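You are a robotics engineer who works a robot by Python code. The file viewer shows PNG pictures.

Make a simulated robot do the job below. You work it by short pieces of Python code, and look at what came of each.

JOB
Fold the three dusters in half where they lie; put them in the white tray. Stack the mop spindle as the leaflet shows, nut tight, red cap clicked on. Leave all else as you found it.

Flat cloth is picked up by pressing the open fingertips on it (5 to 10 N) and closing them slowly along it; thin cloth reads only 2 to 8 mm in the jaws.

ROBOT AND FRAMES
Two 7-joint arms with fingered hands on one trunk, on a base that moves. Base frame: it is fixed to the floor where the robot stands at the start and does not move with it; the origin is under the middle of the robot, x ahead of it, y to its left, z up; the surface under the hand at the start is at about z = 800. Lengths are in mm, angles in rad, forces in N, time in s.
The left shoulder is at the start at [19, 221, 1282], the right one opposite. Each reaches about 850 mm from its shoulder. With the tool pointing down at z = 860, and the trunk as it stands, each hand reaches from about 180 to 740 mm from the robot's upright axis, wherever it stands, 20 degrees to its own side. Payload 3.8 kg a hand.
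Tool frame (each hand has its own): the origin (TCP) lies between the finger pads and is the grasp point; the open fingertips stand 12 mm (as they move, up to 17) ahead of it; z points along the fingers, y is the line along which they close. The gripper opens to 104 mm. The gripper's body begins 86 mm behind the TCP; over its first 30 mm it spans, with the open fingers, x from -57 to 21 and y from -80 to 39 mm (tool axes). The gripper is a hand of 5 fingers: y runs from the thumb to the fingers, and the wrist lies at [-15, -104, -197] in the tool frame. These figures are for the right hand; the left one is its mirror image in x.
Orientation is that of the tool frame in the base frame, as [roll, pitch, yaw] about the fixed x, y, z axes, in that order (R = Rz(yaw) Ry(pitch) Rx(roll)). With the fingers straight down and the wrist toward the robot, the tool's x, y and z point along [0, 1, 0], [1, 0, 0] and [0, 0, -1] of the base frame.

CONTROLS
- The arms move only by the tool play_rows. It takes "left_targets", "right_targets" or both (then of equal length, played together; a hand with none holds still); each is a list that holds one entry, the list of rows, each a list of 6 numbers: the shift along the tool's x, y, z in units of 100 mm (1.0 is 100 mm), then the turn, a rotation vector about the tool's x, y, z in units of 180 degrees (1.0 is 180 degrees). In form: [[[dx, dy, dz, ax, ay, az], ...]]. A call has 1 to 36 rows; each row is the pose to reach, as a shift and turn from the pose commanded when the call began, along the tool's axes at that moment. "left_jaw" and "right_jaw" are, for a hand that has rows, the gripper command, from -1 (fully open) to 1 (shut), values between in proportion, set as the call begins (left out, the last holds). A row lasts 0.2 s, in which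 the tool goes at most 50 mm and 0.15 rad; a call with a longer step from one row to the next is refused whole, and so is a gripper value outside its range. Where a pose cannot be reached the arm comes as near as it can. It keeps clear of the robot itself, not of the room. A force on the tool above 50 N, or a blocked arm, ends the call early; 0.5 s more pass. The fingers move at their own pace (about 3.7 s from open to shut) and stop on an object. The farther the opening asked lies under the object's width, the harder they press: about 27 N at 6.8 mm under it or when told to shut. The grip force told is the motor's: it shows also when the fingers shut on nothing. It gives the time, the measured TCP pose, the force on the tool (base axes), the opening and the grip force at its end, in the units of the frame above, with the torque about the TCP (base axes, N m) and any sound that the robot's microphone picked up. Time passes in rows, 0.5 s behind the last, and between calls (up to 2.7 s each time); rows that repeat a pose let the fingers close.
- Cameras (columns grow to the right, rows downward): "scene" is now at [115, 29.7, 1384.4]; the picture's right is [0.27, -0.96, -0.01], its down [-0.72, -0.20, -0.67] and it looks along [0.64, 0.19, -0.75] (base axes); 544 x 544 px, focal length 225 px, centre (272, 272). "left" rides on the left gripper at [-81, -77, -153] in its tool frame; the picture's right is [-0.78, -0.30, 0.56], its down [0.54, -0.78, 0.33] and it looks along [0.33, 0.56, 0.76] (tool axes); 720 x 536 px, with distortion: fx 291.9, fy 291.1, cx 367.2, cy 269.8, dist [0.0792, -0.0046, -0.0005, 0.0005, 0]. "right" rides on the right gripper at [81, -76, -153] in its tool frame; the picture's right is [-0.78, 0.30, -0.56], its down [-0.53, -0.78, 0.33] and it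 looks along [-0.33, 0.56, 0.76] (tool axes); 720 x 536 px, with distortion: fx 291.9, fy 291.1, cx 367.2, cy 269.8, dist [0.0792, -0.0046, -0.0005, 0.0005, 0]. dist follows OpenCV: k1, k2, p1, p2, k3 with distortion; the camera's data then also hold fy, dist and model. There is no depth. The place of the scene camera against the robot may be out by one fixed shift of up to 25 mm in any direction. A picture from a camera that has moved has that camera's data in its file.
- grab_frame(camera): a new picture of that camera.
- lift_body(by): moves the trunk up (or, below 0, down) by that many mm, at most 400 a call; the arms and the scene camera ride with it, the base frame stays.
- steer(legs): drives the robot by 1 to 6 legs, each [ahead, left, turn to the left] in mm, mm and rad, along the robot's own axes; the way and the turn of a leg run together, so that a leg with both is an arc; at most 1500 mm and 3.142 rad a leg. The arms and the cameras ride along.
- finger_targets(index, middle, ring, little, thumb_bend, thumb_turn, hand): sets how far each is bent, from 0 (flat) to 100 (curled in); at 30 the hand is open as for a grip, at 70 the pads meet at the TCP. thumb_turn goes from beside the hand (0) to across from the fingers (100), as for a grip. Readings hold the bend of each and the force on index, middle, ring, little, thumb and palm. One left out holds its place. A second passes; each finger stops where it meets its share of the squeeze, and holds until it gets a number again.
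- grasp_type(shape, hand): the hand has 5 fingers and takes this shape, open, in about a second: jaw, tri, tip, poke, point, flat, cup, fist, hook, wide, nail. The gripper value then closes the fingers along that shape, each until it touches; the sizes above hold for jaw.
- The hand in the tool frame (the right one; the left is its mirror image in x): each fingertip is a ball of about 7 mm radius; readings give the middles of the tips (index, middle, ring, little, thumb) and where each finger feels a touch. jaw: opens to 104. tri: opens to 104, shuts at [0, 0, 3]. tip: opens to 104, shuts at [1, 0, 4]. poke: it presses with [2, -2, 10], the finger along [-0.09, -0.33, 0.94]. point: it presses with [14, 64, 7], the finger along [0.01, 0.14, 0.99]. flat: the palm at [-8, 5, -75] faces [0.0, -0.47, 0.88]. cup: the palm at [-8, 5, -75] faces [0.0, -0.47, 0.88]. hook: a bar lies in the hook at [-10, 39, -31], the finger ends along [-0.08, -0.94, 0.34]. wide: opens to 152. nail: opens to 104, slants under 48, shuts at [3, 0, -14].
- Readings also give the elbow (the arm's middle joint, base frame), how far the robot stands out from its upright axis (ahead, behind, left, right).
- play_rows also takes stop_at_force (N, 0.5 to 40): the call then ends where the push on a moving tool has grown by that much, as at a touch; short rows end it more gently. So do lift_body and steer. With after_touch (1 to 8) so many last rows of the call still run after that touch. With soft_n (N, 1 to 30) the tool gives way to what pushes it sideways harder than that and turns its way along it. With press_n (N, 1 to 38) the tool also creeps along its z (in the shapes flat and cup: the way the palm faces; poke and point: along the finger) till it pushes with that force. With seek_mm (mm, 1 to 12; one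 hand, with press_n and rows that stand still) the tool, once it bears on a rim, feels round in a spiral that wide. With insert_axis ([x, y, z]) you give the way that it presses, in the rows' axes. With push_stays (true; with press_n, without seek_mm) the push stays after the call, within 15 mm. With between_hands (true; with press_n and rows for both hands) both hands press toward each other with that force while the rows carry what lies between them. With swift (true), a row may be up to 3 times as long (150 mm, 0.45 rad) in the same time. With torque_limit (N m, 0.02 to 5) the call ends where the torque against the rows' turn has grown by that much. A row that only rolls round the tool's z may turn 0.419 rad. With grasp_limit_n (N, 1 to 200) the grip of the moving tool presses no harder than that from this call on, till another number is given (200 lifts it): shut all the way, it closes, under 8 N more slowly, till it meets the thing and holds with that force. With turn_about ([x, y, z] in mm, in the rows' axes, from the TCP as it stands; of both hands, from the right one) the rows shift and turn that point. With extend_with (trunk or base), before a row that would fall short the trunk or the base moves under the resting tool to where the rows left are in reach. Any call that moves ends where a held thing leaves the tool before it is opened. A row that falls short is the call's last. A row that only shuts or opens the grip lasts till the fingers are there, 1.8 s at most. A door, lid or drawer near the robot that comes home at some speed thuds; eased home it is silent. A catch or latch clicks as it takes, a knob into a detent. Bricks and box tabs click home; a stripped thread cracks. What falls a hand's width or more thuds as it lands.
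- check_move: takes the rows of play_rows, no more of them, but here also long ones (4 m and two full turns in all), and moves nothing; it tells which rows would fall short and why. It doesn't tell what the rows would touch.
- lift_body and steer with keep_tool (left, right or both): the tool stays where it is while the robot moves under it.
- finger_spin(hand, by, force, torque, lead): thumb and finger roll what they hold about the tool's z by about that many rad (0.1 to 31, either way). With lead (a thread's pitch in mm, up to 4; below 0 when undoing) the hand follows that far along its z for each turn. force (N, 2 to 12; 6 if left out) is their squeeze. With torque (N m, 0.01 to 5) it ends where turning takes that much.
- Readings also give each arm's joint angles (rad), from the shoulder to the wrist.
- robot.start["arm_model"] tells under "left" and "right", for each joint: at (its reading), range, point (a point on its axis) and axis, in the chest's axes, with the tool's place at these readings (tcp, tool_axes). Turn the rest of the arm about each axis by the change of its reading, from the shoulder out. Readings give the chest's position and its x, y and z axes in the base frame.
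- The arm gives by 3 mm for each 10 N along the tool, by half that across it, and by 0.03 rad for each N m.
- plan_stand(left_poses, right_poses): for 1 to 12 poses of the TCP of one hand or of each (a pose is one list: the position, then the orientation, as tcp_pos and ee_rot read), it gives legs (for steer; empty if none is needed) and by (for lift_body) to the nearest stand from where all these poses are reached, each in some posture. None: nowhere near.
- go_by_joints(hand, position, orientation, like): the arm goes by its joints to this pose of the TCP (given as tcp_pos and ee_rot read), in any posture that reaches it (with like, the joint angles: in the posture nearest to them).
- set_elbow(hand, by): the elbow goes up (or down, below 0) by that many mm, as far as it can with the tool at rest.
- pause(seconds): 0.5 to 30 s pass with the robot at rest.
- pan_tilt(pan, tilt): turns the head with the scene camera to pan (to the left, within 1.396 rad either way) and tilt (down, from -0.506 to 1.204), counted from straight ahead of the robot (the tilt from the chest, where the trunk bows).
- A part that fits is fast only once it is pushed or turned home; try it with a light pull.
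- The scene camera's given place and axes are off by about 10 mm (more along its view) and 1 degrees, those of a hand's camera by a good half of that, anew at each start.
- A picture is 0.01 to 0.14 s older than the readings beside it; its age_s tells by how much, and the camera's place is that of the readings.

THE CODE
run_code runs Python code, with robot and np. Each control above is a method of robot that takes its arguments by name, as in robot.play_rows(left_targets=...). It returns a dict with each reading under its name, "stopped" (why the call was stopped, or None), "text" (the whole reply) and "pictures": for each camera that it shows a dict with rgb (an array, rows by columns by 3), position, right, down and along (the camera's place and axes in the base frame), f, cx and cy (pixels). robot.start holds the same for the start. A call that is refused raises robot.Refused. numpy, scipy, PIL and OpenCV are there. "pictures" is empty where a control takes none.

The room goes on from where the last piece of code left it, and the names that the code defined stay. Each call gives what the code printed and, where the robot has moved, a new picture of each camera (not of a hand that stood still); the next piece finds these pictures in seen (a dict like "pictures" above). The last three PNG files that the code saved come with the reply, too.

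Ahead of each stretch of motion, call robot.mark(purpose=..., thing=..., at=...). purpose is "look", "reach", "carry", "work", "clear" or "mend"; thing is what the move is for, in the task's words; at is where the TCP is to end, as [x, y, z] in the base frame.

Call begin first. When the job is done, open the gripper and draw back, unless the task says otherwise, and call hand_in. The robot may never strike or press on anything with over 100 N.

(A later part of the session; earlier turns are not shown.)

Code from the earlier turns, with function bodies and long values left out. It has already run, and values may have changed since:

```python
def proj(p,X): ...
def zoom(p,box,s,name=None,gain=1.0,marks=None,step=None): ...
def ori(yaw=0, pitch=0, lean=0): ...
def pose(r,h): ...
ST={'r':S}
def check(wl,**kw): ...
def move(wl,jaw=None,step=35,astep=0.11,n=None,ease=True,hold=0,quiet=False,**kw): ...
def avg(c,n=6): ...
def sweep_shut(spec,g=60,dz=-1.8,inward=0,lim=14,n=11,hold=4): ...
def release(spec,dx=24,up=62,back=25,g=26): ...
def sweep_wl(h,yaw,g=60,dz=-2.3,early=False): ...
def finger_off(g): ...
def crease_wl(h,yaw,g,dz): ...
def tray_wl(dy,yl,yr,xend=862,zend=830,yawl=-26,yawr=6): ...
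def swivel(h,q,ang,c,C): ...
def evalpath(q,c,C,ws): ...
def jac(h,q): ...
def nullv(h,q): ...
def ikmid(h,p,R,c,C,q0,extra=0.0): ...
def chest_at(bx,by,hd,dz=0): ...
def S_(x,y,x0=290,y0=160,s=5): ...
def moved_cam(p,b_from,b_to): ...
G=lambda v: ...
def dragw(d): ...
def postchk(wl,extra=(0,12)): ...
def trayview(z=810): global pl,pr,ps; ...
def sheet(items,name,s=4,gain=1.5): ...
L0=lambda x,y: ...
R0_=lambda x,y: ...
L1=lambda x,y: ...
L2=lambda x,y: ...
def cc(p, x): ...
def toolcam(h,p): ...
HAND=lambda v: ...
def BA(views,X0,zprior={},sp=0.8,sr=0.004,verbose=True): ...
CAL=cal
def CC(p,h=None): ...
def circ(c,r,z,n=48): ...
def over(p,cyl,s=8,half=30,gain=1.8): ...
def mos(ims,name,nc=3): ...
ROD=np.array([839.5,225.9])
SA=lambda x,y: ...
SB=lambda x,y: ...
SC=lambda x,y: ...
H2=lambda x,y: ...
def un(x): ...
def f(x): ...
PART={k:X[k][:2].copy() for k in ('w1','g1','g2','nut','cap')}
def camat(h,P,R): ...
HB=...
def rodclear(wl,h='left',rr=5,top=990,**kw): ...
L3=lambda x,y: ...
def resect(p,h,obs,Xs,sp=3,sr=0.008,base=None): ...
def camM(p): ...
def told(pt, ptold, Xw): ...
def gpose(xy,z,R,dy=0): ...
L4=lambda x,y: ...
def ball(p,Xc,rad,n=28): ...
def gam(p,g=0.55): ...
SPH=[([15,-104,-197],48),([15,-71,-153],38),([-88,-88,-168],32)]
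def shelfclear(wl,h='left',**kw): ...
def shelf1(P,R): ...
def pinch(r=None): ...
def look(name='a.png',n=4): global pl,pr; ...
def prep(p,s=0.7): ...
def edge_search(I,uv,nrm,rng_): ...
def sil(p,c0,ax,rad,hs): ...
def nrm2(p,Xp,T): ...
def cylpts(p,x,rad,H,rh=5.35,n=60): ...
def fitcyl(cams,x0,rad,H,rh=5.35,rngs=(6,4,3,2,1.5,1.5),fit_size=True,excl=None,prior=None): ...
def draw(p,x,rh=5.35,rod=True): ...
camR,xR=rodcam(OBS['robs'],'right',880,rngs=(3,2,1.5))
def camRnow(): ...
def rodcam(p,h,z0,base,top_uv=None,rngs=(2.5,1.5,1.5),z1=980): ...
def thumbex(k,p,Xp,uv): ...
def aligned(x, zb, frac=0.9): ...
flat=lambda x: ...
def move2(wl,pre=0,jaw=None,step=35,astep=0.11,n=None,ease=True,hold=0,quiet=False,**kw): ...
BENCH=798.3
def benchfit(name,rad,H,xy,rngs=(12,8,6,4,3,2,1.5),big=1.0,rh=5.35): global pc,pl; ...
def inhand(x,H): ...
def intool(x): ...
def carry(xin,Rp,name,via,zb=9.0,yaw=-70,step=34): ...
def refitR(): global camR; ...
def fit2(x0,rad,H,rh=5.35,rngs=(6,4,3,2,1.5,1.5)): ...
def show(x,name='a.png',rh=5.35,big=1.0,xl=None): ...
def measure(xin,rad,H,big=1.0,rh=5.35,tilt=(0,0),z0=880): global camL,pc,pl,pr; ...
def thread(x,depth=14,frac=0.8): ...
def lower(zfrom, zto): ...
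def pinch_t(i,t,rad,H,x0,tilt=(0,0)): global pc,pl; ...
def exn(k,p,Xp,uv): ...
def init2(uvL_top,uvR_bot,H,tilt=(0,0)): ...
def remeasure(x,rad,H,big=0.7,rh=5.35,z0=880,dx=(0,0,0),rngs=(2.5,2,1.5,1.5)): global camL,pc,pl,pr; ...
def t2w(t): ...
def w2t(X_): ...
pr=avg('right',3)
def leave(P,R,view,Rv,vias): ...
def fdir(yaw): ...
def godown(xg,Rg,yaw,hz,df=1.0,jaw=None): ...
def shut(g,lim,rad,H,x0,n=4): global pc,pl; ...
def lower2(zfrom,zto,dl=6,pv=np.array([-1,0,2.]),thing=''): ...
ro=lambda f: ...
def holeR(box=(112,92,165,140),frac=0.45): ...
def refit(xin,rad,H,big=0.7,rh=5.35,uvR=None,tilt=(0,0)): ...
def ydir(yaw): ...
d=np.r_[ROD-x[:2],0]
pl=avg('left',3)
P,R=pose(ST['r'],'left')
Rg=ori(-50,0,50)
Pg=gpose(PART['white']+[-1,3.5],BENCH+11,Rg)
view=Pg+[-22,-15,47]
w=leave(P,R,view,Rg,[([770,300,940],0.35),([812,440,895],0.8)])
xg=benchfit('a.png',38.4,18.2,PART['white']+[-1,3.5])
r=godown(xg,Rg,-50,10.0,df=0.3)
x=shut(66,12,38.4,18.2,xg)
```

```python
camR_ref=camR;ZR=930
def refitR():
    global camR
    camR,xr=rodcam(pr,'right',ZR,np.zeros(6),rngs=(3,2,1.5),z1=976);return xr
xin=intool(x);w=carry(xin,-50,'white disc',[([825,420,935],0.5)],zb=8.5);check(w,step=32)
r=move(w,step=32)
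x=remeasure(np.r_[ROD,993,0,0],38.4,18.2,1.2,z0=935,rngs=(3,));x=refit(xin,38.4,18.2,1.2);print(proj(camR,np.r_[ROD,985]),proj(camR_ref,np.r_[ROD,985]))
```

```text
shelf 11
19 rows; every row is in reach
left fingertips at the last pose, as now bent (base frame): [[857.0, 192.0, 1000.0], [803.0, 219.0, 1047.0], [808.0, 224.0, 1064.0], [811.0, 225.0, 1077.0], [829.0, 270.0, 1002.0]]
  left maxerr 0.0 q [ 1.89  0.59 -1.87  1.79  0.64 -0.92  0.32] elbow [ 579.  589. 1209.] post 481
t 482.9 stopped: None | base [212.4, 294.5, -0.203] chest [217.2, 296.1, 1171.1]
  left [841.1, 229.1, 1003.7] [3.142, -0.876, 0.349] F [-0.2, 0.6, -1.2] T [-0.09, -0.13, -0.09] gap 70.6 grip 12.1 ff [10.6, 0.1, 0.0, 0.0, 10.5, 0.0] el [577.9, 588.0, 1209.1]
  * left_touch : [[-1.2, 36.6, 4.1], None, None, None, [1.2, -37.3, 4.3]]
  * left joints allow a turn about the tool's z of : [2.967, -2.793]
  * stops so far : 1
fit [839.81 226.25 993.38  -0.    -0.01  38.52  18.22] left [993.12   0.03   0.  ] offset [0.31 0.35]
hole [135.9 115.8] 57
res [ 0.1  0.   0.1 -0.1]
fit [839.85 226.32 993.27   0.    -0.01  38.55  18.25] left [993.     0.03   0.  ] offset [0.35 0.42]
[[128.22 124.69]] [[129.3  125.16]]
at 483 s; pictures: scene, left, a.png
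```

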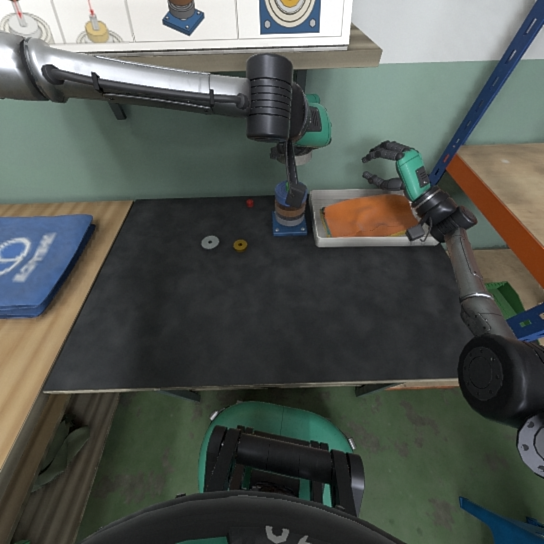

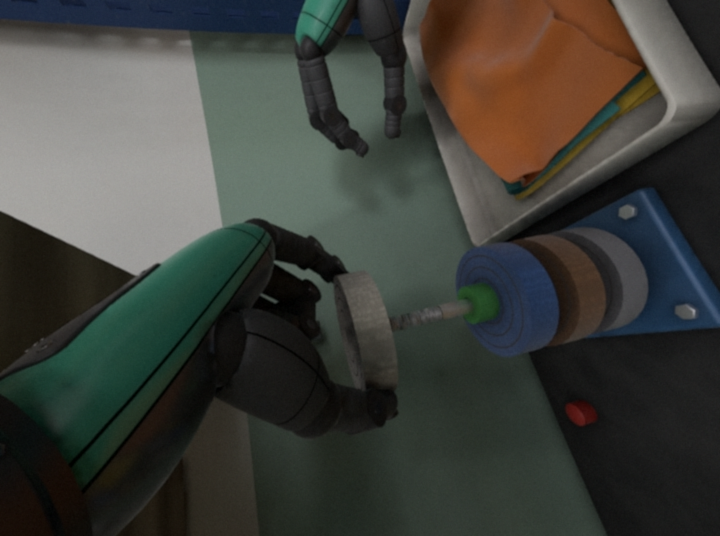

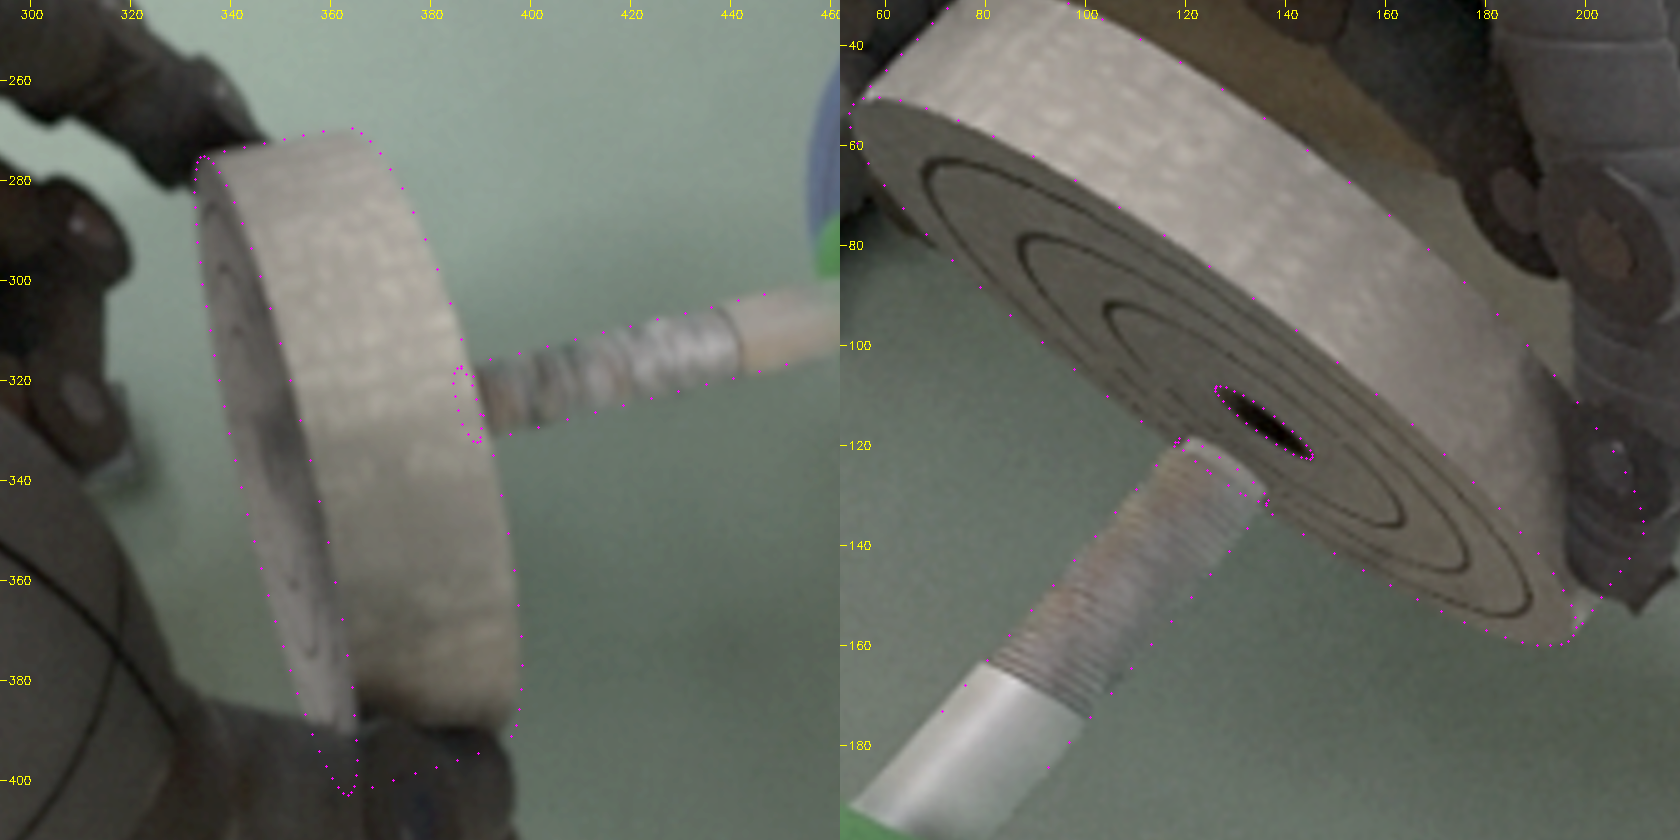

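```python
P,R=pose(ST['r'],'left');d=np.r_[ROD-x[:2],0]*0.6
r=move({'left':[(P+d+[0,0,-5],R),(P+d+[0,0,-26],R)]},n=5,ease=False,stop_at_force=3)
if r['stopped'] is None: r=lower2(x[2]+pose(r,'left')[0][2]-P[2],925,2,np.array([0,0,3.5]),'white disc')
pl=avg('left',3);zoom(gam(pl,0.6),(300,230,480,410),5,'a.png',1.3)
```

```text
t 484.4 stopped: None | base [212.4, 294.5, -0.203] chest [217.3, 296.1, 1170.7]
  left [840.6, 229.3, 977.8] [3.142, -0.878, 0.348] F [-0.4, 0.5, -1.2] T [-0.06, -0.13, -0.04] gap 68.6 grip 11.8 ff [10.9, 0.0, 0.1, 0.0, 10.9, 0.0] el [581.1, 585.9, 1194.9]
  * left_touch : [[0.9, 37.1, 4.0], None, None, None, [0.0, -37.0, 2.8]]
  * left joints allow a turn about the tool's z of : [3.142, -2.967]
  * stops so far : 1
F [0.1, 0.2, -1.6] [11.4, 0.1, 0.0, 0.1, 10.6, 0.1] None
t 486.8 stopped: stopped in row 3 (left hand): the force on the tool changed by as much as was asked; the commanded pose now lies on the row's line, as far along as the tool got | base [212.4, 294.5, -0.203] chest [216.8, 296.1, 1171.7]
  left [840.6, 229.3, 935.5] [-3.136, -0.913, 0.342] F [0.1, 0.0, -0.3] T [-0.05, -0.16, -0.05] gap 69.2 grip 10.2 ff [9.5, 0.0, 0.0, 0.0, 9.2, 0.1] el [583.9, 578.9, 1171.9]
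  * left_touch : [[0.4, 36.9, 3.9], None, None, None, [0.0, -36.5, 2.5]]
  * left joints allow a turn about the tool's z of : [3.142, -3.142]
  * stops so far : 1
  * stopped in row 3 (left hand) : the force on the tool changed by as much as was asked; the commanded pose now lies on the row's line, as far along as the tool got
bottom 925.1626795806584
at 487 s; pictures: scene, left, a.png
```

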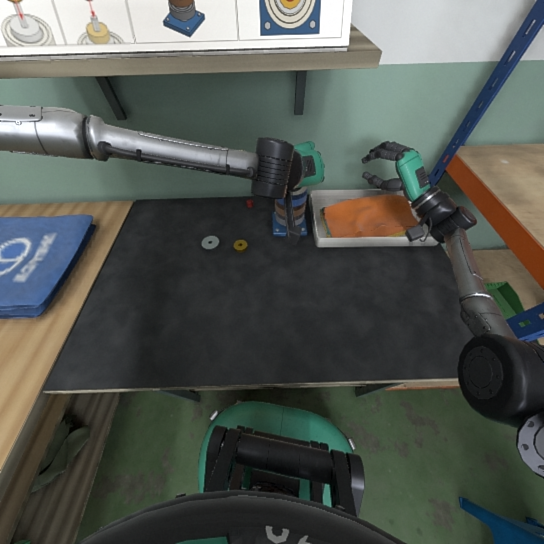

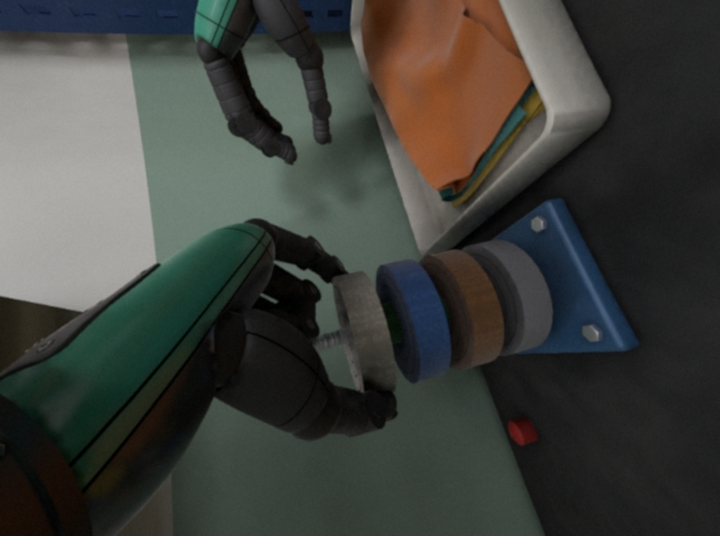

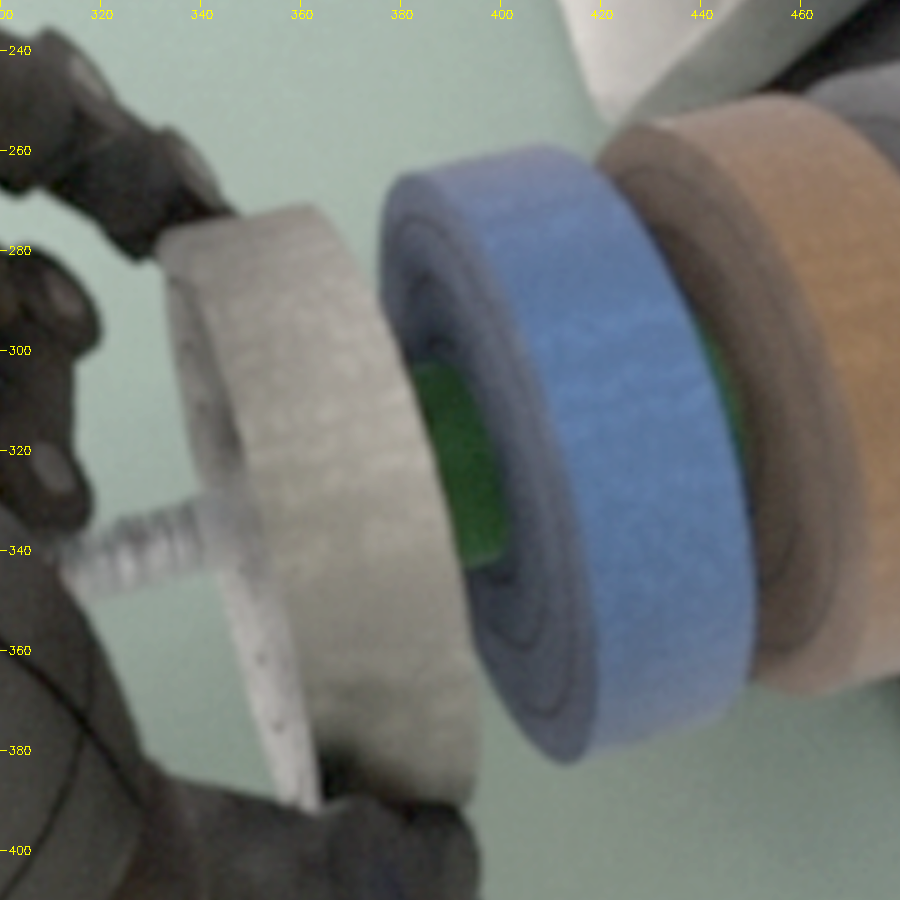

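```python
P,R=pose(ST['r'],'left');Rg=ori(-70,0,50);Pg=gpose(PART['w2']+[0,4],BENCH+8,Rg);view=Pg+[-10,-4,32]
robot.mark(purpose="clear",thing="white disc",at=[float(v) for v in P+[-50,-14,10]])
r=move2({'left':[(P+[-20,-7,3],R),(P+[-50,-14,12],R)]},pre=3,jaw=86,n=3,ease=False,quiet=True)
robot.mark(purpose="reach",thing="washer",at=[float(v) for v in Pg])
P1,R1=pose(r,'left')
r=move({'left':[(P1+[-24,24,4],R1),([756,355,908],Rg),(view,Rg)]},jaw=60,step=32)
xg=benchfit('a.png',22.3,9.3,PART['w2']+[0,4],rngs=(10,8,6,4,3,2,1.5));inhand(xg,9.3);print(r['left_fingertips'])
```

```text
t 492.2 stopped: None | base [212.4, 294.5, -0.203] chest [216.8, 296.1, 1171.4]
  left [764.9, 433.9, 838.8] [3.13, -0.871, 0.359] F [-0.7, 0.4, -1.3] T [-0.07, -0.22, -0.04] gap 61.1 grip 0.0 ff [0.0, 0.0, 0.0, 0.1, 0.0, 0.1] el [471.1, 741.9, 1140.0]
  * left joints allow a turn about the tool's z of : [4.014, -3.84]
  * stops so far : 1
fit [777.23 437.18 796.65  -0.    -0.01  22.3    9.3 ]
part centre (f,y,up) from TCP [ 12.7   1.2 -37.5] tilt f,y [-0.    0.01]
[[-0.1, 36.2, 3.5], [9.5, -3.2, -47.2], [25.0, -7.0, -54.6], [36.2, -8.3, -61.5], [0.2, -38.6, 3.2]]
at 492 s; pictures: scene, left, a.png
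```

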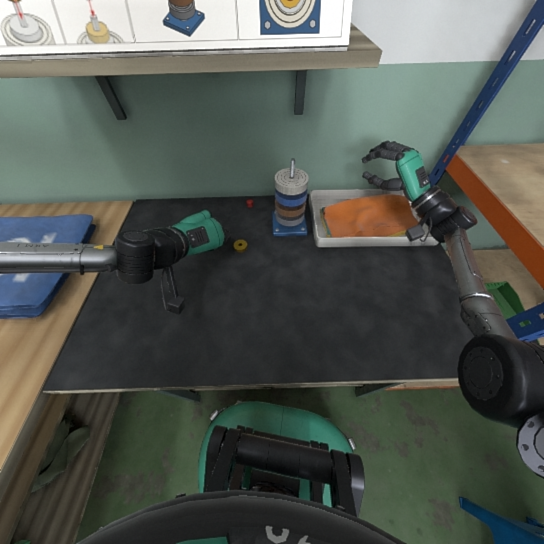

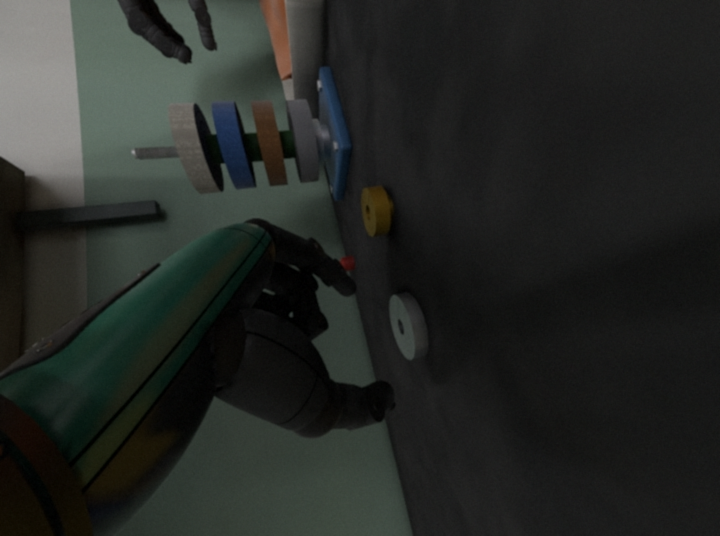

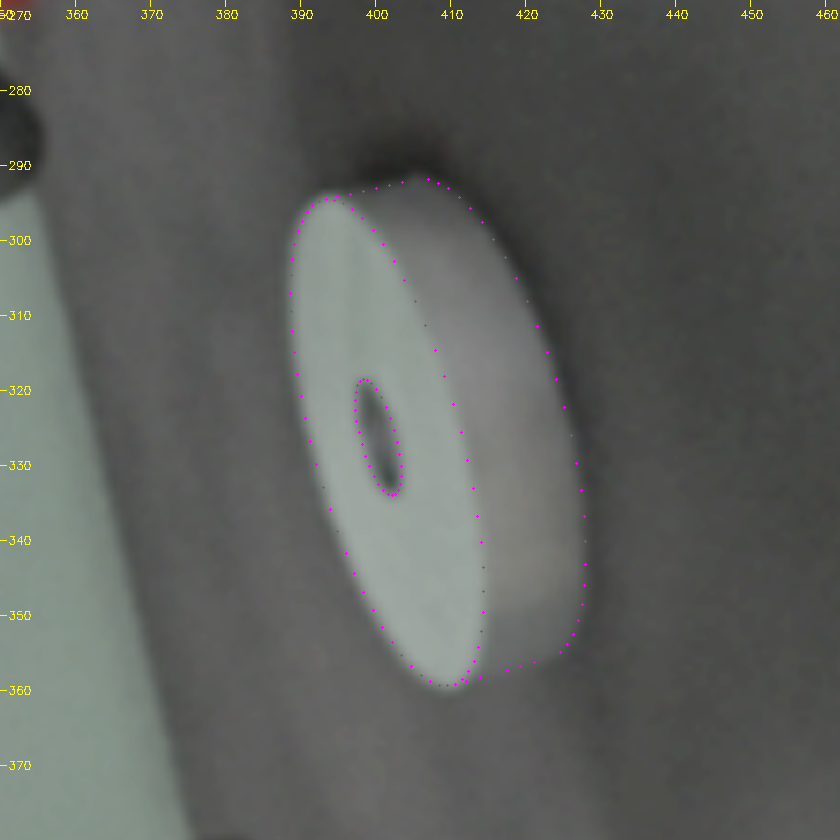

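```python
Pg=gpose(xg[:2]-0.8*fdir(-70)+0.8*ydir(-70),798.9+5.0,Rg)
r=move({'left':[(Pg+[-1,-0.4,14],Rg),(Pg+[0,0,7],Rg)]},n=3,ease=False,quiet=True)
r=move({'left':[(Pg,Rg)]},n=3,ease=False,stop_at_force=1.8);print(Pg)
```

```text
t 494.5 stopped: stopped in row 3 (left hand): the force on the tool changed by as much as was asked; the commanded pose now lies on the row's line, as far along as the tool got | base [212.4, 294.5, -0.203] chest [216.7, 296.2, 1171.4]
  left [774.6, 435.1, 809.2] [-3.136, -0.875, 0.347] F [-0.7, 0.9, -0.3] T [-0.03, -0.18, -0.06] gap 61.1 grip 0.0 ff [0.0, 0.1, 0.0, 0.0, 0.9, 0.1] el [482.9, 731.1, 1127.2]
  * left_touch : [None, None, None, None, [-3.1, -42.9, 12.4]]
  * left joints allow a turn about the tool's z of : [4.014, -3.84]
  * stops so far : 1
  * stopped in row 3 (left hand) : the force on the tool changed by as much as was asked; the commanded pose now lies on the row's line, as far along as the tool got
[774.6  435.37 805.83]
at 494 s; pictures: scene, left
```

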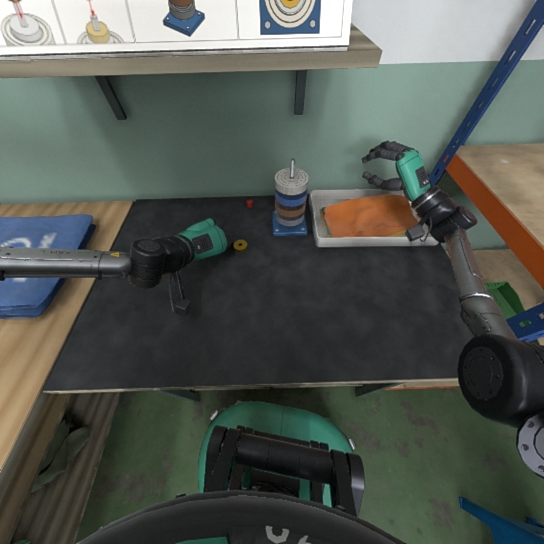

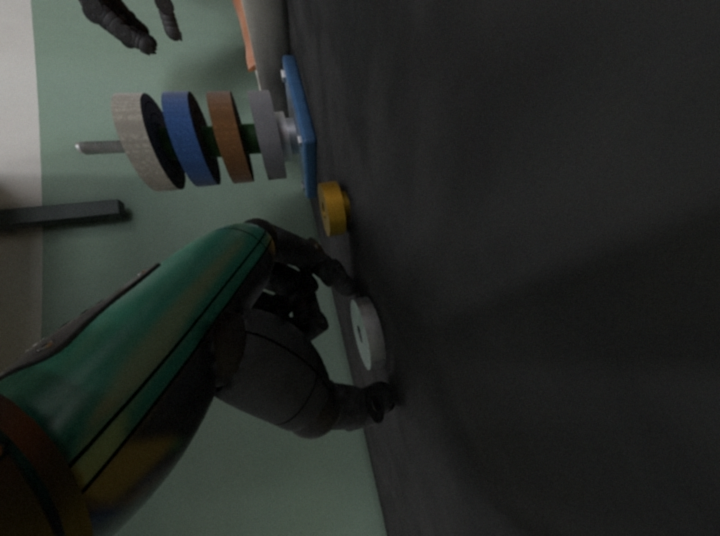

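```python
x=shut(35,10,22.1,9.3,np.r_[775.5,437,797.5])
```

```text
t 496.3 stopped: None | base [212.4, 294.5, -0.203] chest [216.9, 296.2, 1171.4]
  left [774.8, 436.3, 809.8] [-3.139, -0.875, 0.347] F [-0.6, 0.5, -1.1] T [-0.07, -0.2, -0.06] gap 38.4 grip 9.5 ff [9.1, 0.0, 0.0, 0.1, 9.1, 0.0] el [481.9, 732.0, 1128.1]
  * left_mean force : [-0.55, 0.59, -0.87]
  * left_touch : [[-0.5, 19.8, 3.3], None, None, None, [0.2, -23.4, 3.3]]
  * right_mean force : [-1.57, 0.26, 1.69]
  * left joints allow a turn about the tool's z of : [4.014, -3.84]
  * stops so far : 1
[[-1.6, 24.0, 3.6], [9.4, -3.6, -57.3], [24.6, -5.9, -63.8], [36.3, -7.0, -69.7], [0.4, -28.0, 3.1]] [57.0, 100.0, 100.0, 100.0, 55.0, 100.0]
[775.97 438.31 797.33  -0.    -0.02  22.1    9.3 ]
part centre (f,y,up) from TCP [ 1.8 -1.5 -7.8] tilt f,y [-0.01  0.01]
  touch 0 [ 2.2 19.8 -2.5] tip [ 1.7 24.  -3.6]
  touch 4 [  2.7 -23.4  -1.9] tip [  2.6 -28.   -1.6]
at 496 s; pictures: scene, left, a.png
```

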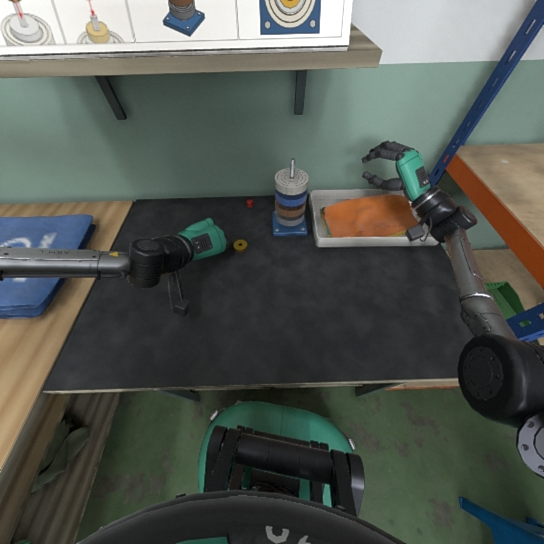

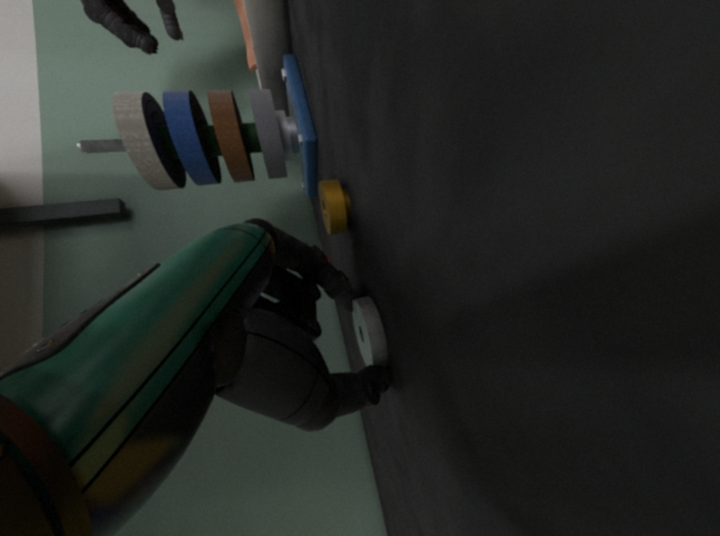

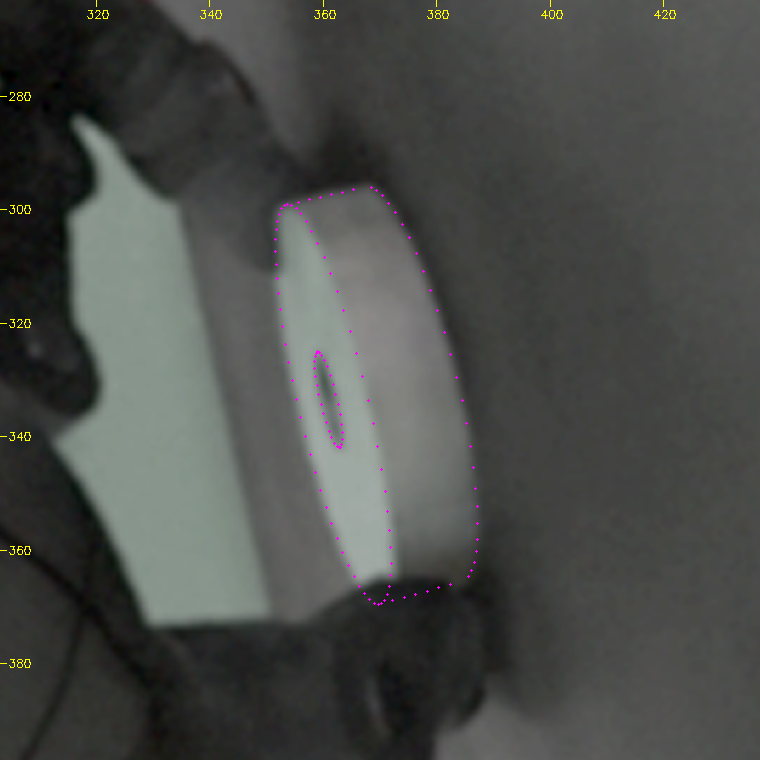

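```python
ZR=952;xin=intool(x);w=carry(xin,-70,'washer',[([772,375,930],0.5)],zb=8.0);check(w,step=30)
r=move(w,step=30)
x=remeasure(np.r_[ROD,993,0,0],22.1,9.3,0.8,z0=952,rngs=(3,));x=refit(xin,22.1,9.3,0.8);print(proj(camR,np.r_[ROD,985]),proj(camR_ref,np.r_[ROD,985]))
```

```text
shelf 11
15 rows; every row is in reach
left fingertips at the last pose, as now bent (base frame): [[853.0, 206.0, 999.0], [806.0, 217.0, 1046.0], [809.0, 222.0, 1063.0], [812.0, 224.0, 1074.0], [835.0, 255.0, 1001.0]]
  left maxerr 0.0 q [ 1.88  0.58 -1.86  1.78  0.64 -0.92  0.32] elbow [ 579.  587. 1207.] post 480
t 499.8 stopped: None | base [212.4, 294.5, -0.203] chest [217.2, 296.1, 1171.5]
  left [842.2, 227.4, 1002.9] [-3.137, -0.871, 0.345] F [-0.9, 0.9, -2.2] T [-0.11, -0.24, -0.1] gap 38.9 grip 9.6 ff [9.0, 0.0, 0.0, 0.0, 9.0, 0.0] el [579.0, 584.9, 1208.0]
  * left_touch : [[-0.5, 20.5, 2.2], None, None, None, [-0.8, -23.0, 2.9]]
  * left joints allow a turn about the tool's z of : [2.967, -2.793]
  * stops so far : 1
fit [839.03 225.59 992.09  -0.01  -0.    22.24   9.23] left [992.13   0.01  -0.  ] offset [-0.47 -0.31]
hole [134.8 116. ] 59
res [ 0.4  0.1  0.3 -0.3]
fit [838.94 225.51 992.07  -0.01  -0.    22.23   9.22] left [992.08   0.01  -0.  ] offset [-0.56 -0.39]
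[[128.28 124.44]] [[129.3  125.16]]
at 500 s; pictures: scene, left, a.png
```

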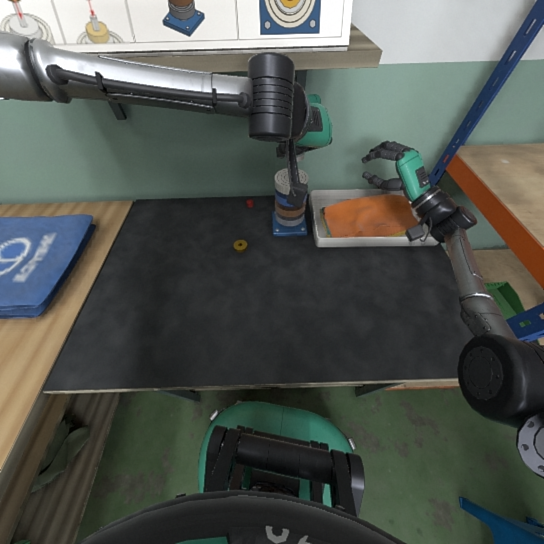

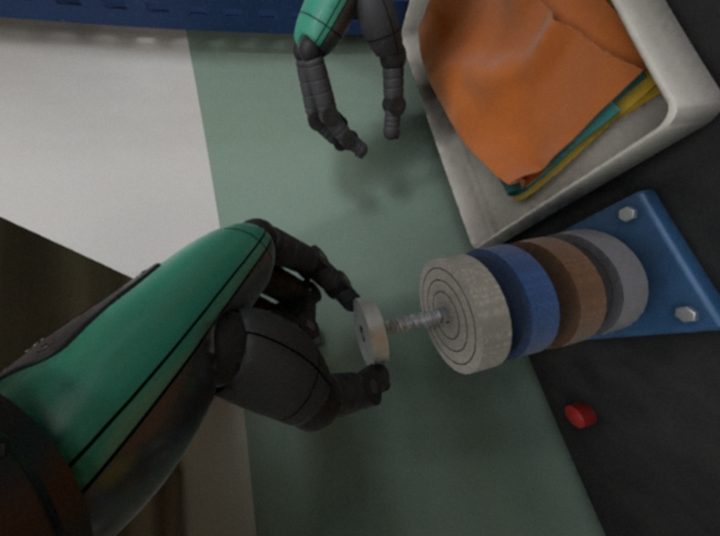

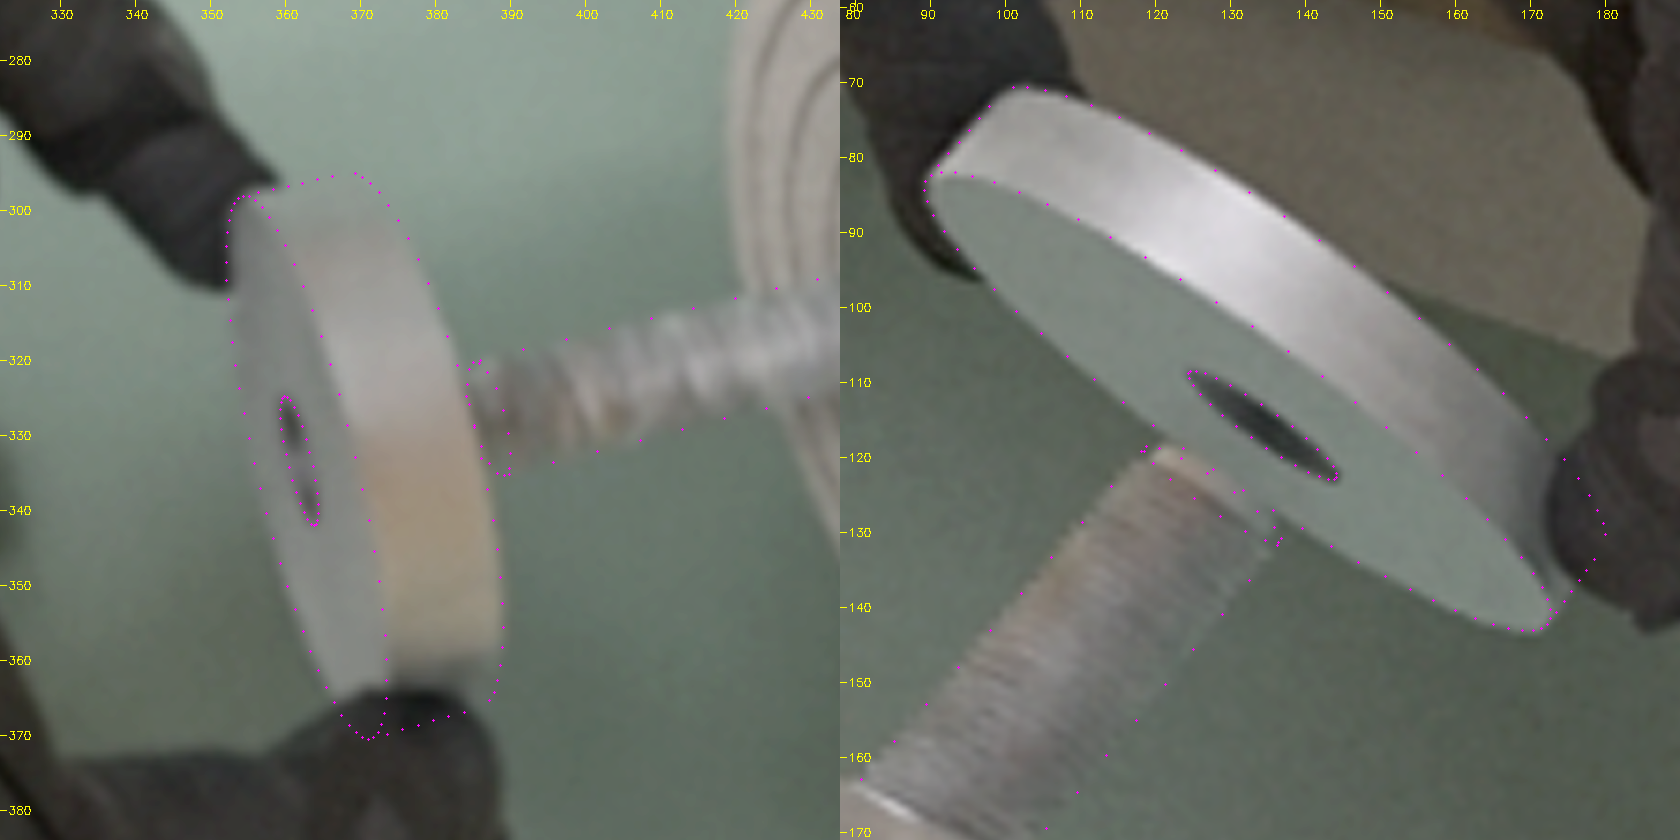

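```python
P,R=pose(ST['r'],'left');d=np.r_[ROD-x[:2],0]*0.7
robot.mark(purpose="carry",thing="washer",at=[float(v) for v in P+[0,0,-49]])
r=move({'left':[(P+d+[0,0,-5],R),(P+d+[0,0,-52],R)]},n=9,ease=False,stop_at_force=2.5);print('bottom',x[2]+pose(r,'left')[0][2]-P[2])
pl=avg('left',3);pr=avg('right',3);mos([zoom(gam(pl,0.6),(300,240,460,400),5,None,1.3),zoom(gam(pr,0.7),(20,100,180,260),5,None,1.1)],'a.png',2)
```

```text
t 502.6 stopped: stopped in row 9 (left hand): the force on the tool changed by as much as was asked; the commanded pose now lies on the row's line, as far along as the tool got | base [212.4, 294.5, -0.203] chest [216.8, 296.2, 1171.5]
  left [842.7, 227.2, 953.5] [-3.139, -0.873, 0.345] F [-0.4, 0.6, -1.5] T [-0.1, -0.16, -0.08] gap 35.8 grip 7.7 ff [7.1, 0.0, 0.1, 0.0, 7.2, 0.0] el [583.1, 581.1, 1179.1]
  * left_touch : [[-0.2, 18.8, 4.5], None, None, None, [0.3, -23.5, 2.7]]
  * left joints allow a turn about the tool's z of : [2.967, -3.142]
  * stops so far : 1
  * stopped in row 9 (left hand) : the force on the tool changed by as much as was asked; the commanded pose now lies on the row's line, as far along as the tool got
bottom 942.6681572763551
at 503 s; pictures: scene, left, a.png
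```

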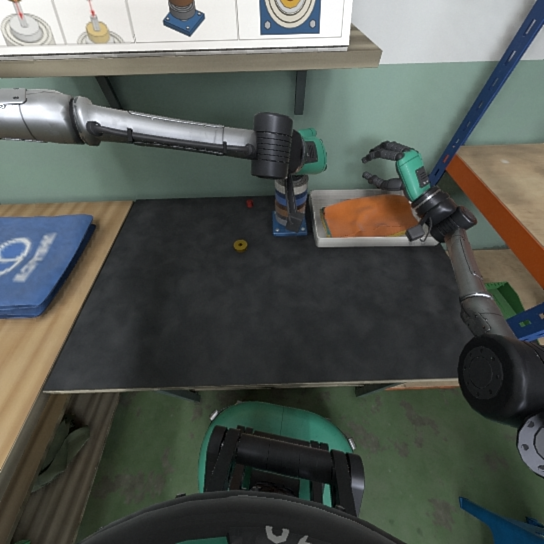

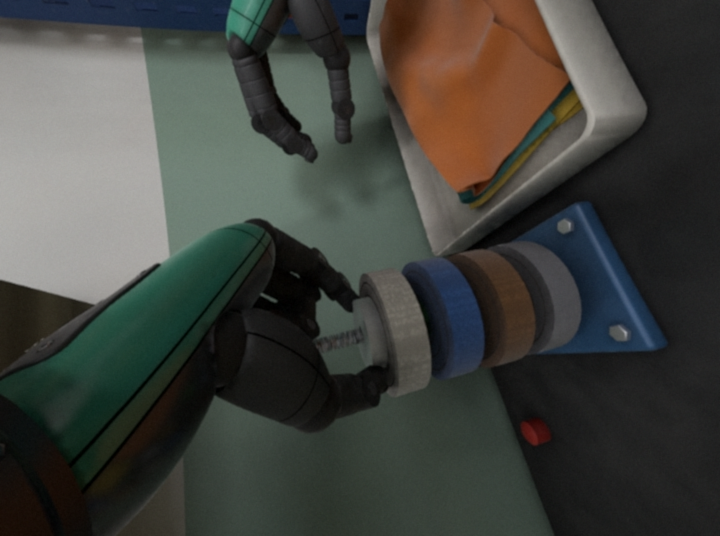

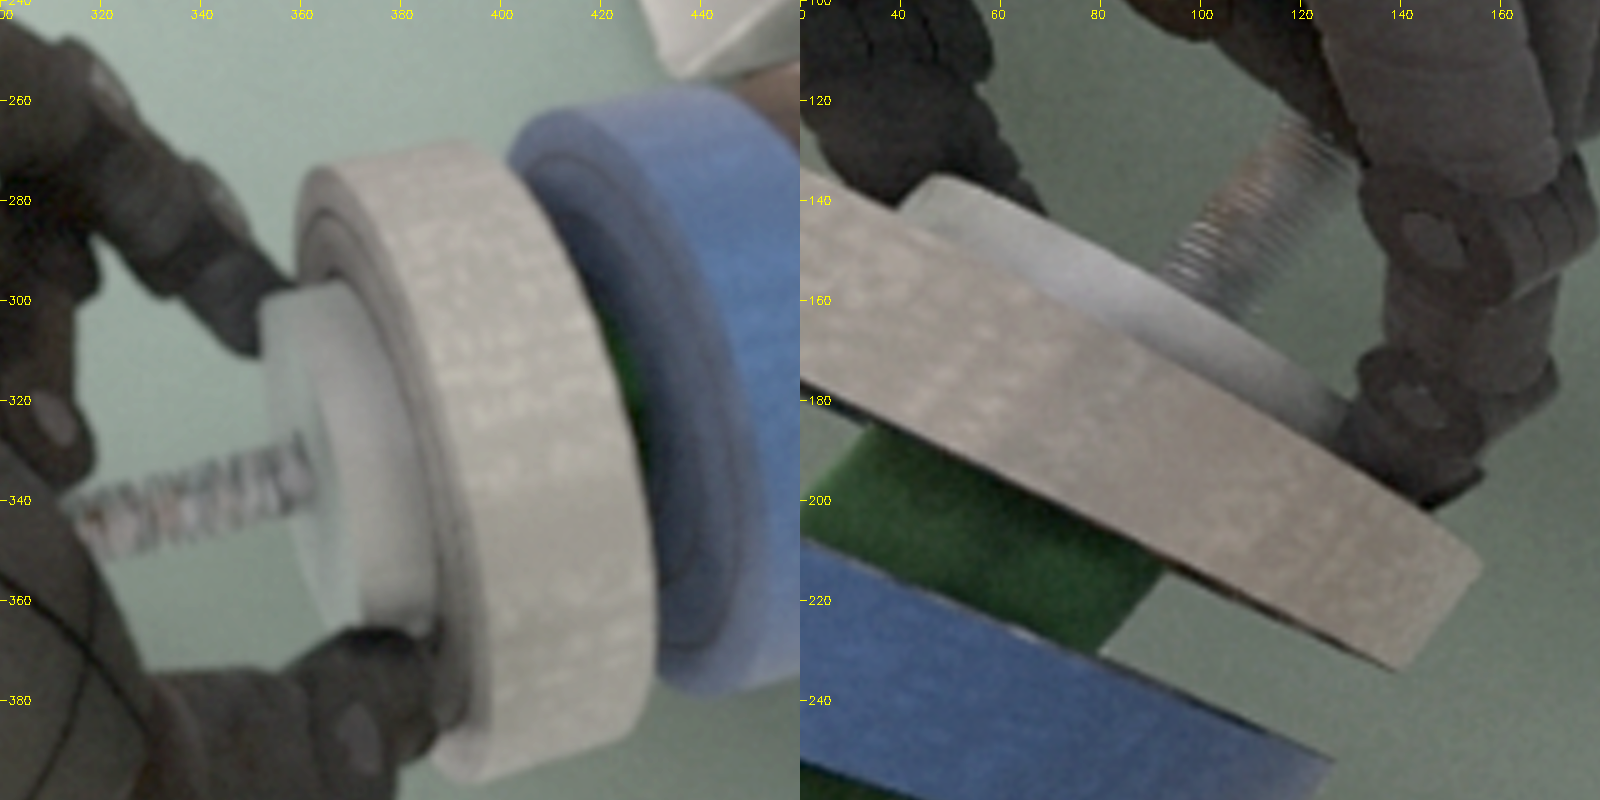

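```python
print(SPH,HB.min(0),HB.max(0),len(HB))
for z in (1005,995,980,960):
    print(z)
    for yaw in (-50,-35,-20,0,20):
        print('  yaw',yaw,[(p_,round(float(shelf1(np.array([840,226,z]),ori(yaw,p_,0))))) for p_ in (0,5,10,15,20,25)])
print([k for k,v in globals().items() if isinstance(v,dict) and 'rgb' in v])
```

```text
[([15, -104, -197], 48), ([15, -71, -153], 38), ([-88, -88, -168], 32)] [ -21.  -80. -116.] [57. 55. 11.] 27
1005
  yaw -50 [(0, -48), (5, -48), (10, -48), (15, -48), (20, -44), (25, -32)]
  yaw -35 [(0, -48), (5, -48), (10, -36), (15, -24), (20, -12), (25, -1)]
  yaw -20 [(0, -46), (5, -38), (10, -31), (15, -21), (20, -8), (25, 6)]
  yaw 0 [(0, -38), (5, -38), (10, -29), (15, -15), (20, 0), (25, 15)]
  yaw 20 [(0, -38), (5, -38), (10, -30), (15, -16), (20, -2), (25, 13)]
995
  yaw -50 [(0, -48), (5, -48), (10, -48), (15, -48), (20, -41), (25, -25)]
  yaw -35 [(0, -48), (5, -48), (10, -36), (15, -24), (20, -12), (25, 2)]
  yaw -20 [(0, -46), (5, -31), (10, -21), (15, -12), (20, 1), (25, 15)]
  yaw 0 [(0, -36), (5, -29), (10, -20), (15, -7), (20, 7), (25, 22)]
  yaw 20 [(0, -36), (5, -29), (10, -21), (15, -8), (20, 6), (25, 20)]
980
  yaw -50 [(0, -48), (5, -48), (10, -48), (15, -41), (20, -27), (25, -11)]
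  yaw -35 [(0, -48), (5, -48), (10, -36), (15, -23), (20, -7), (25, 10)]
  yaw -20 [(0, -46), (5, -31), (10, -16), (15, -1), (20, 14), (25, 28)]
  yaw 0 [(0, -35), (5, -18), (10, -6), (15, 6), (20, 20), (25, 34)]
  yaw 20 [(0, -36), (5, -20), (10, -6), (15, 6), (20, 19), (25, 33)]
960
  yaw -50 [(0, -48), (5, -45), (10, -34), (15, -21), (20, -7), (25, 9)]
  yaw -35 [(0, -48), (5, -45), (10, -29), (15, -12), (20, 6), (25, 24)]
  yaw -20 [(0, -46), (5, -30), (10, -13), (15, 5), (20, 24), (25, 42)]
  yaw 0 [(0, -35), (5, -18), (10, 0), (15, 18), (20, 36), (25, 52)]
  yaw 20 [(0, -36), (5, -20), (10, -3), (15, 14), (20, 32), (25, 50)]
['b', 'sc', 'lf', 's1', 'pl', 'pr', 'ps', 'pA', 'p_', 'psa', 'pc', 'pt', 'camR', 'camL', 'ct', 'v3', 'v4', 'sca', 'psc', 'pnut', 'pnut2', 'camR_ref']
at 503 s; pictures: none, as the robot has not moved
```

```python
am=robot.start['arm_model']['left'];print(am.keys() if isinstance(am,dict) else type(am))
J_=am['joints'] if 'joints' in am else None
print(str(am)[:1500])
pr=avg('right',3);ps=avg('scene',4);psc=cc(ps,CAL['scene'])
zoom(gam(pr,0.7),(420,180,720,536),3,'a.png',1.0);zoom(gam(ps,0.6),(200,20,400,220),5,'b.png',1.1)
```

```text
dict_keys(['at', 'range', 'point', 'axis', 'slides', 'tcp', 'tool_axes'])
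{'at': [-0.50964, 0.41521, 0.54262, 2.4939, 0.67178, -1.41058, 0.03421], 'range': [[-1.15192, 2.96706], [-0.40143, 2.56563], [-2.56563, 2.56563], [0.03491, 2.51327], [-2.86234, 2.86234], [-2.00713, 2.00713], [-3.00197, 3.00197]], 'point': [[39.8, 152.0, 0.3], [39.8, 221.0, 0.3], [0.7, 256.4, -69.7], [-65.4, 352.8, -240.0], [37.8, 367.3, -207.9], [231.5, 359.2, -97.5], [266.0, 358.7, -140.3]], 'axis': [[0.0, -1.0, -0.0001], [0.873, 0.0, -0.4877], [0.4462, -0.4035, 0.7988], [0.2824, -0.7835, -0.5535], [-0.8682, 0.0366, -0.4948], [-0.0329, -0.9993, -0.0163], [-0.6273, 0.0079, 0.7787]], 'slides': [False, False, False, False, False, False, False], 'tcp': [342.1, 342.5, -291.2], 'tool_axes': [[0.0062, 1.0, -0.0052], [0.9995, -0.0061, 0.0323], [0.0323, -0.0054, -0.9995]]}
at 503 s; pictures: a.png, b.png
```

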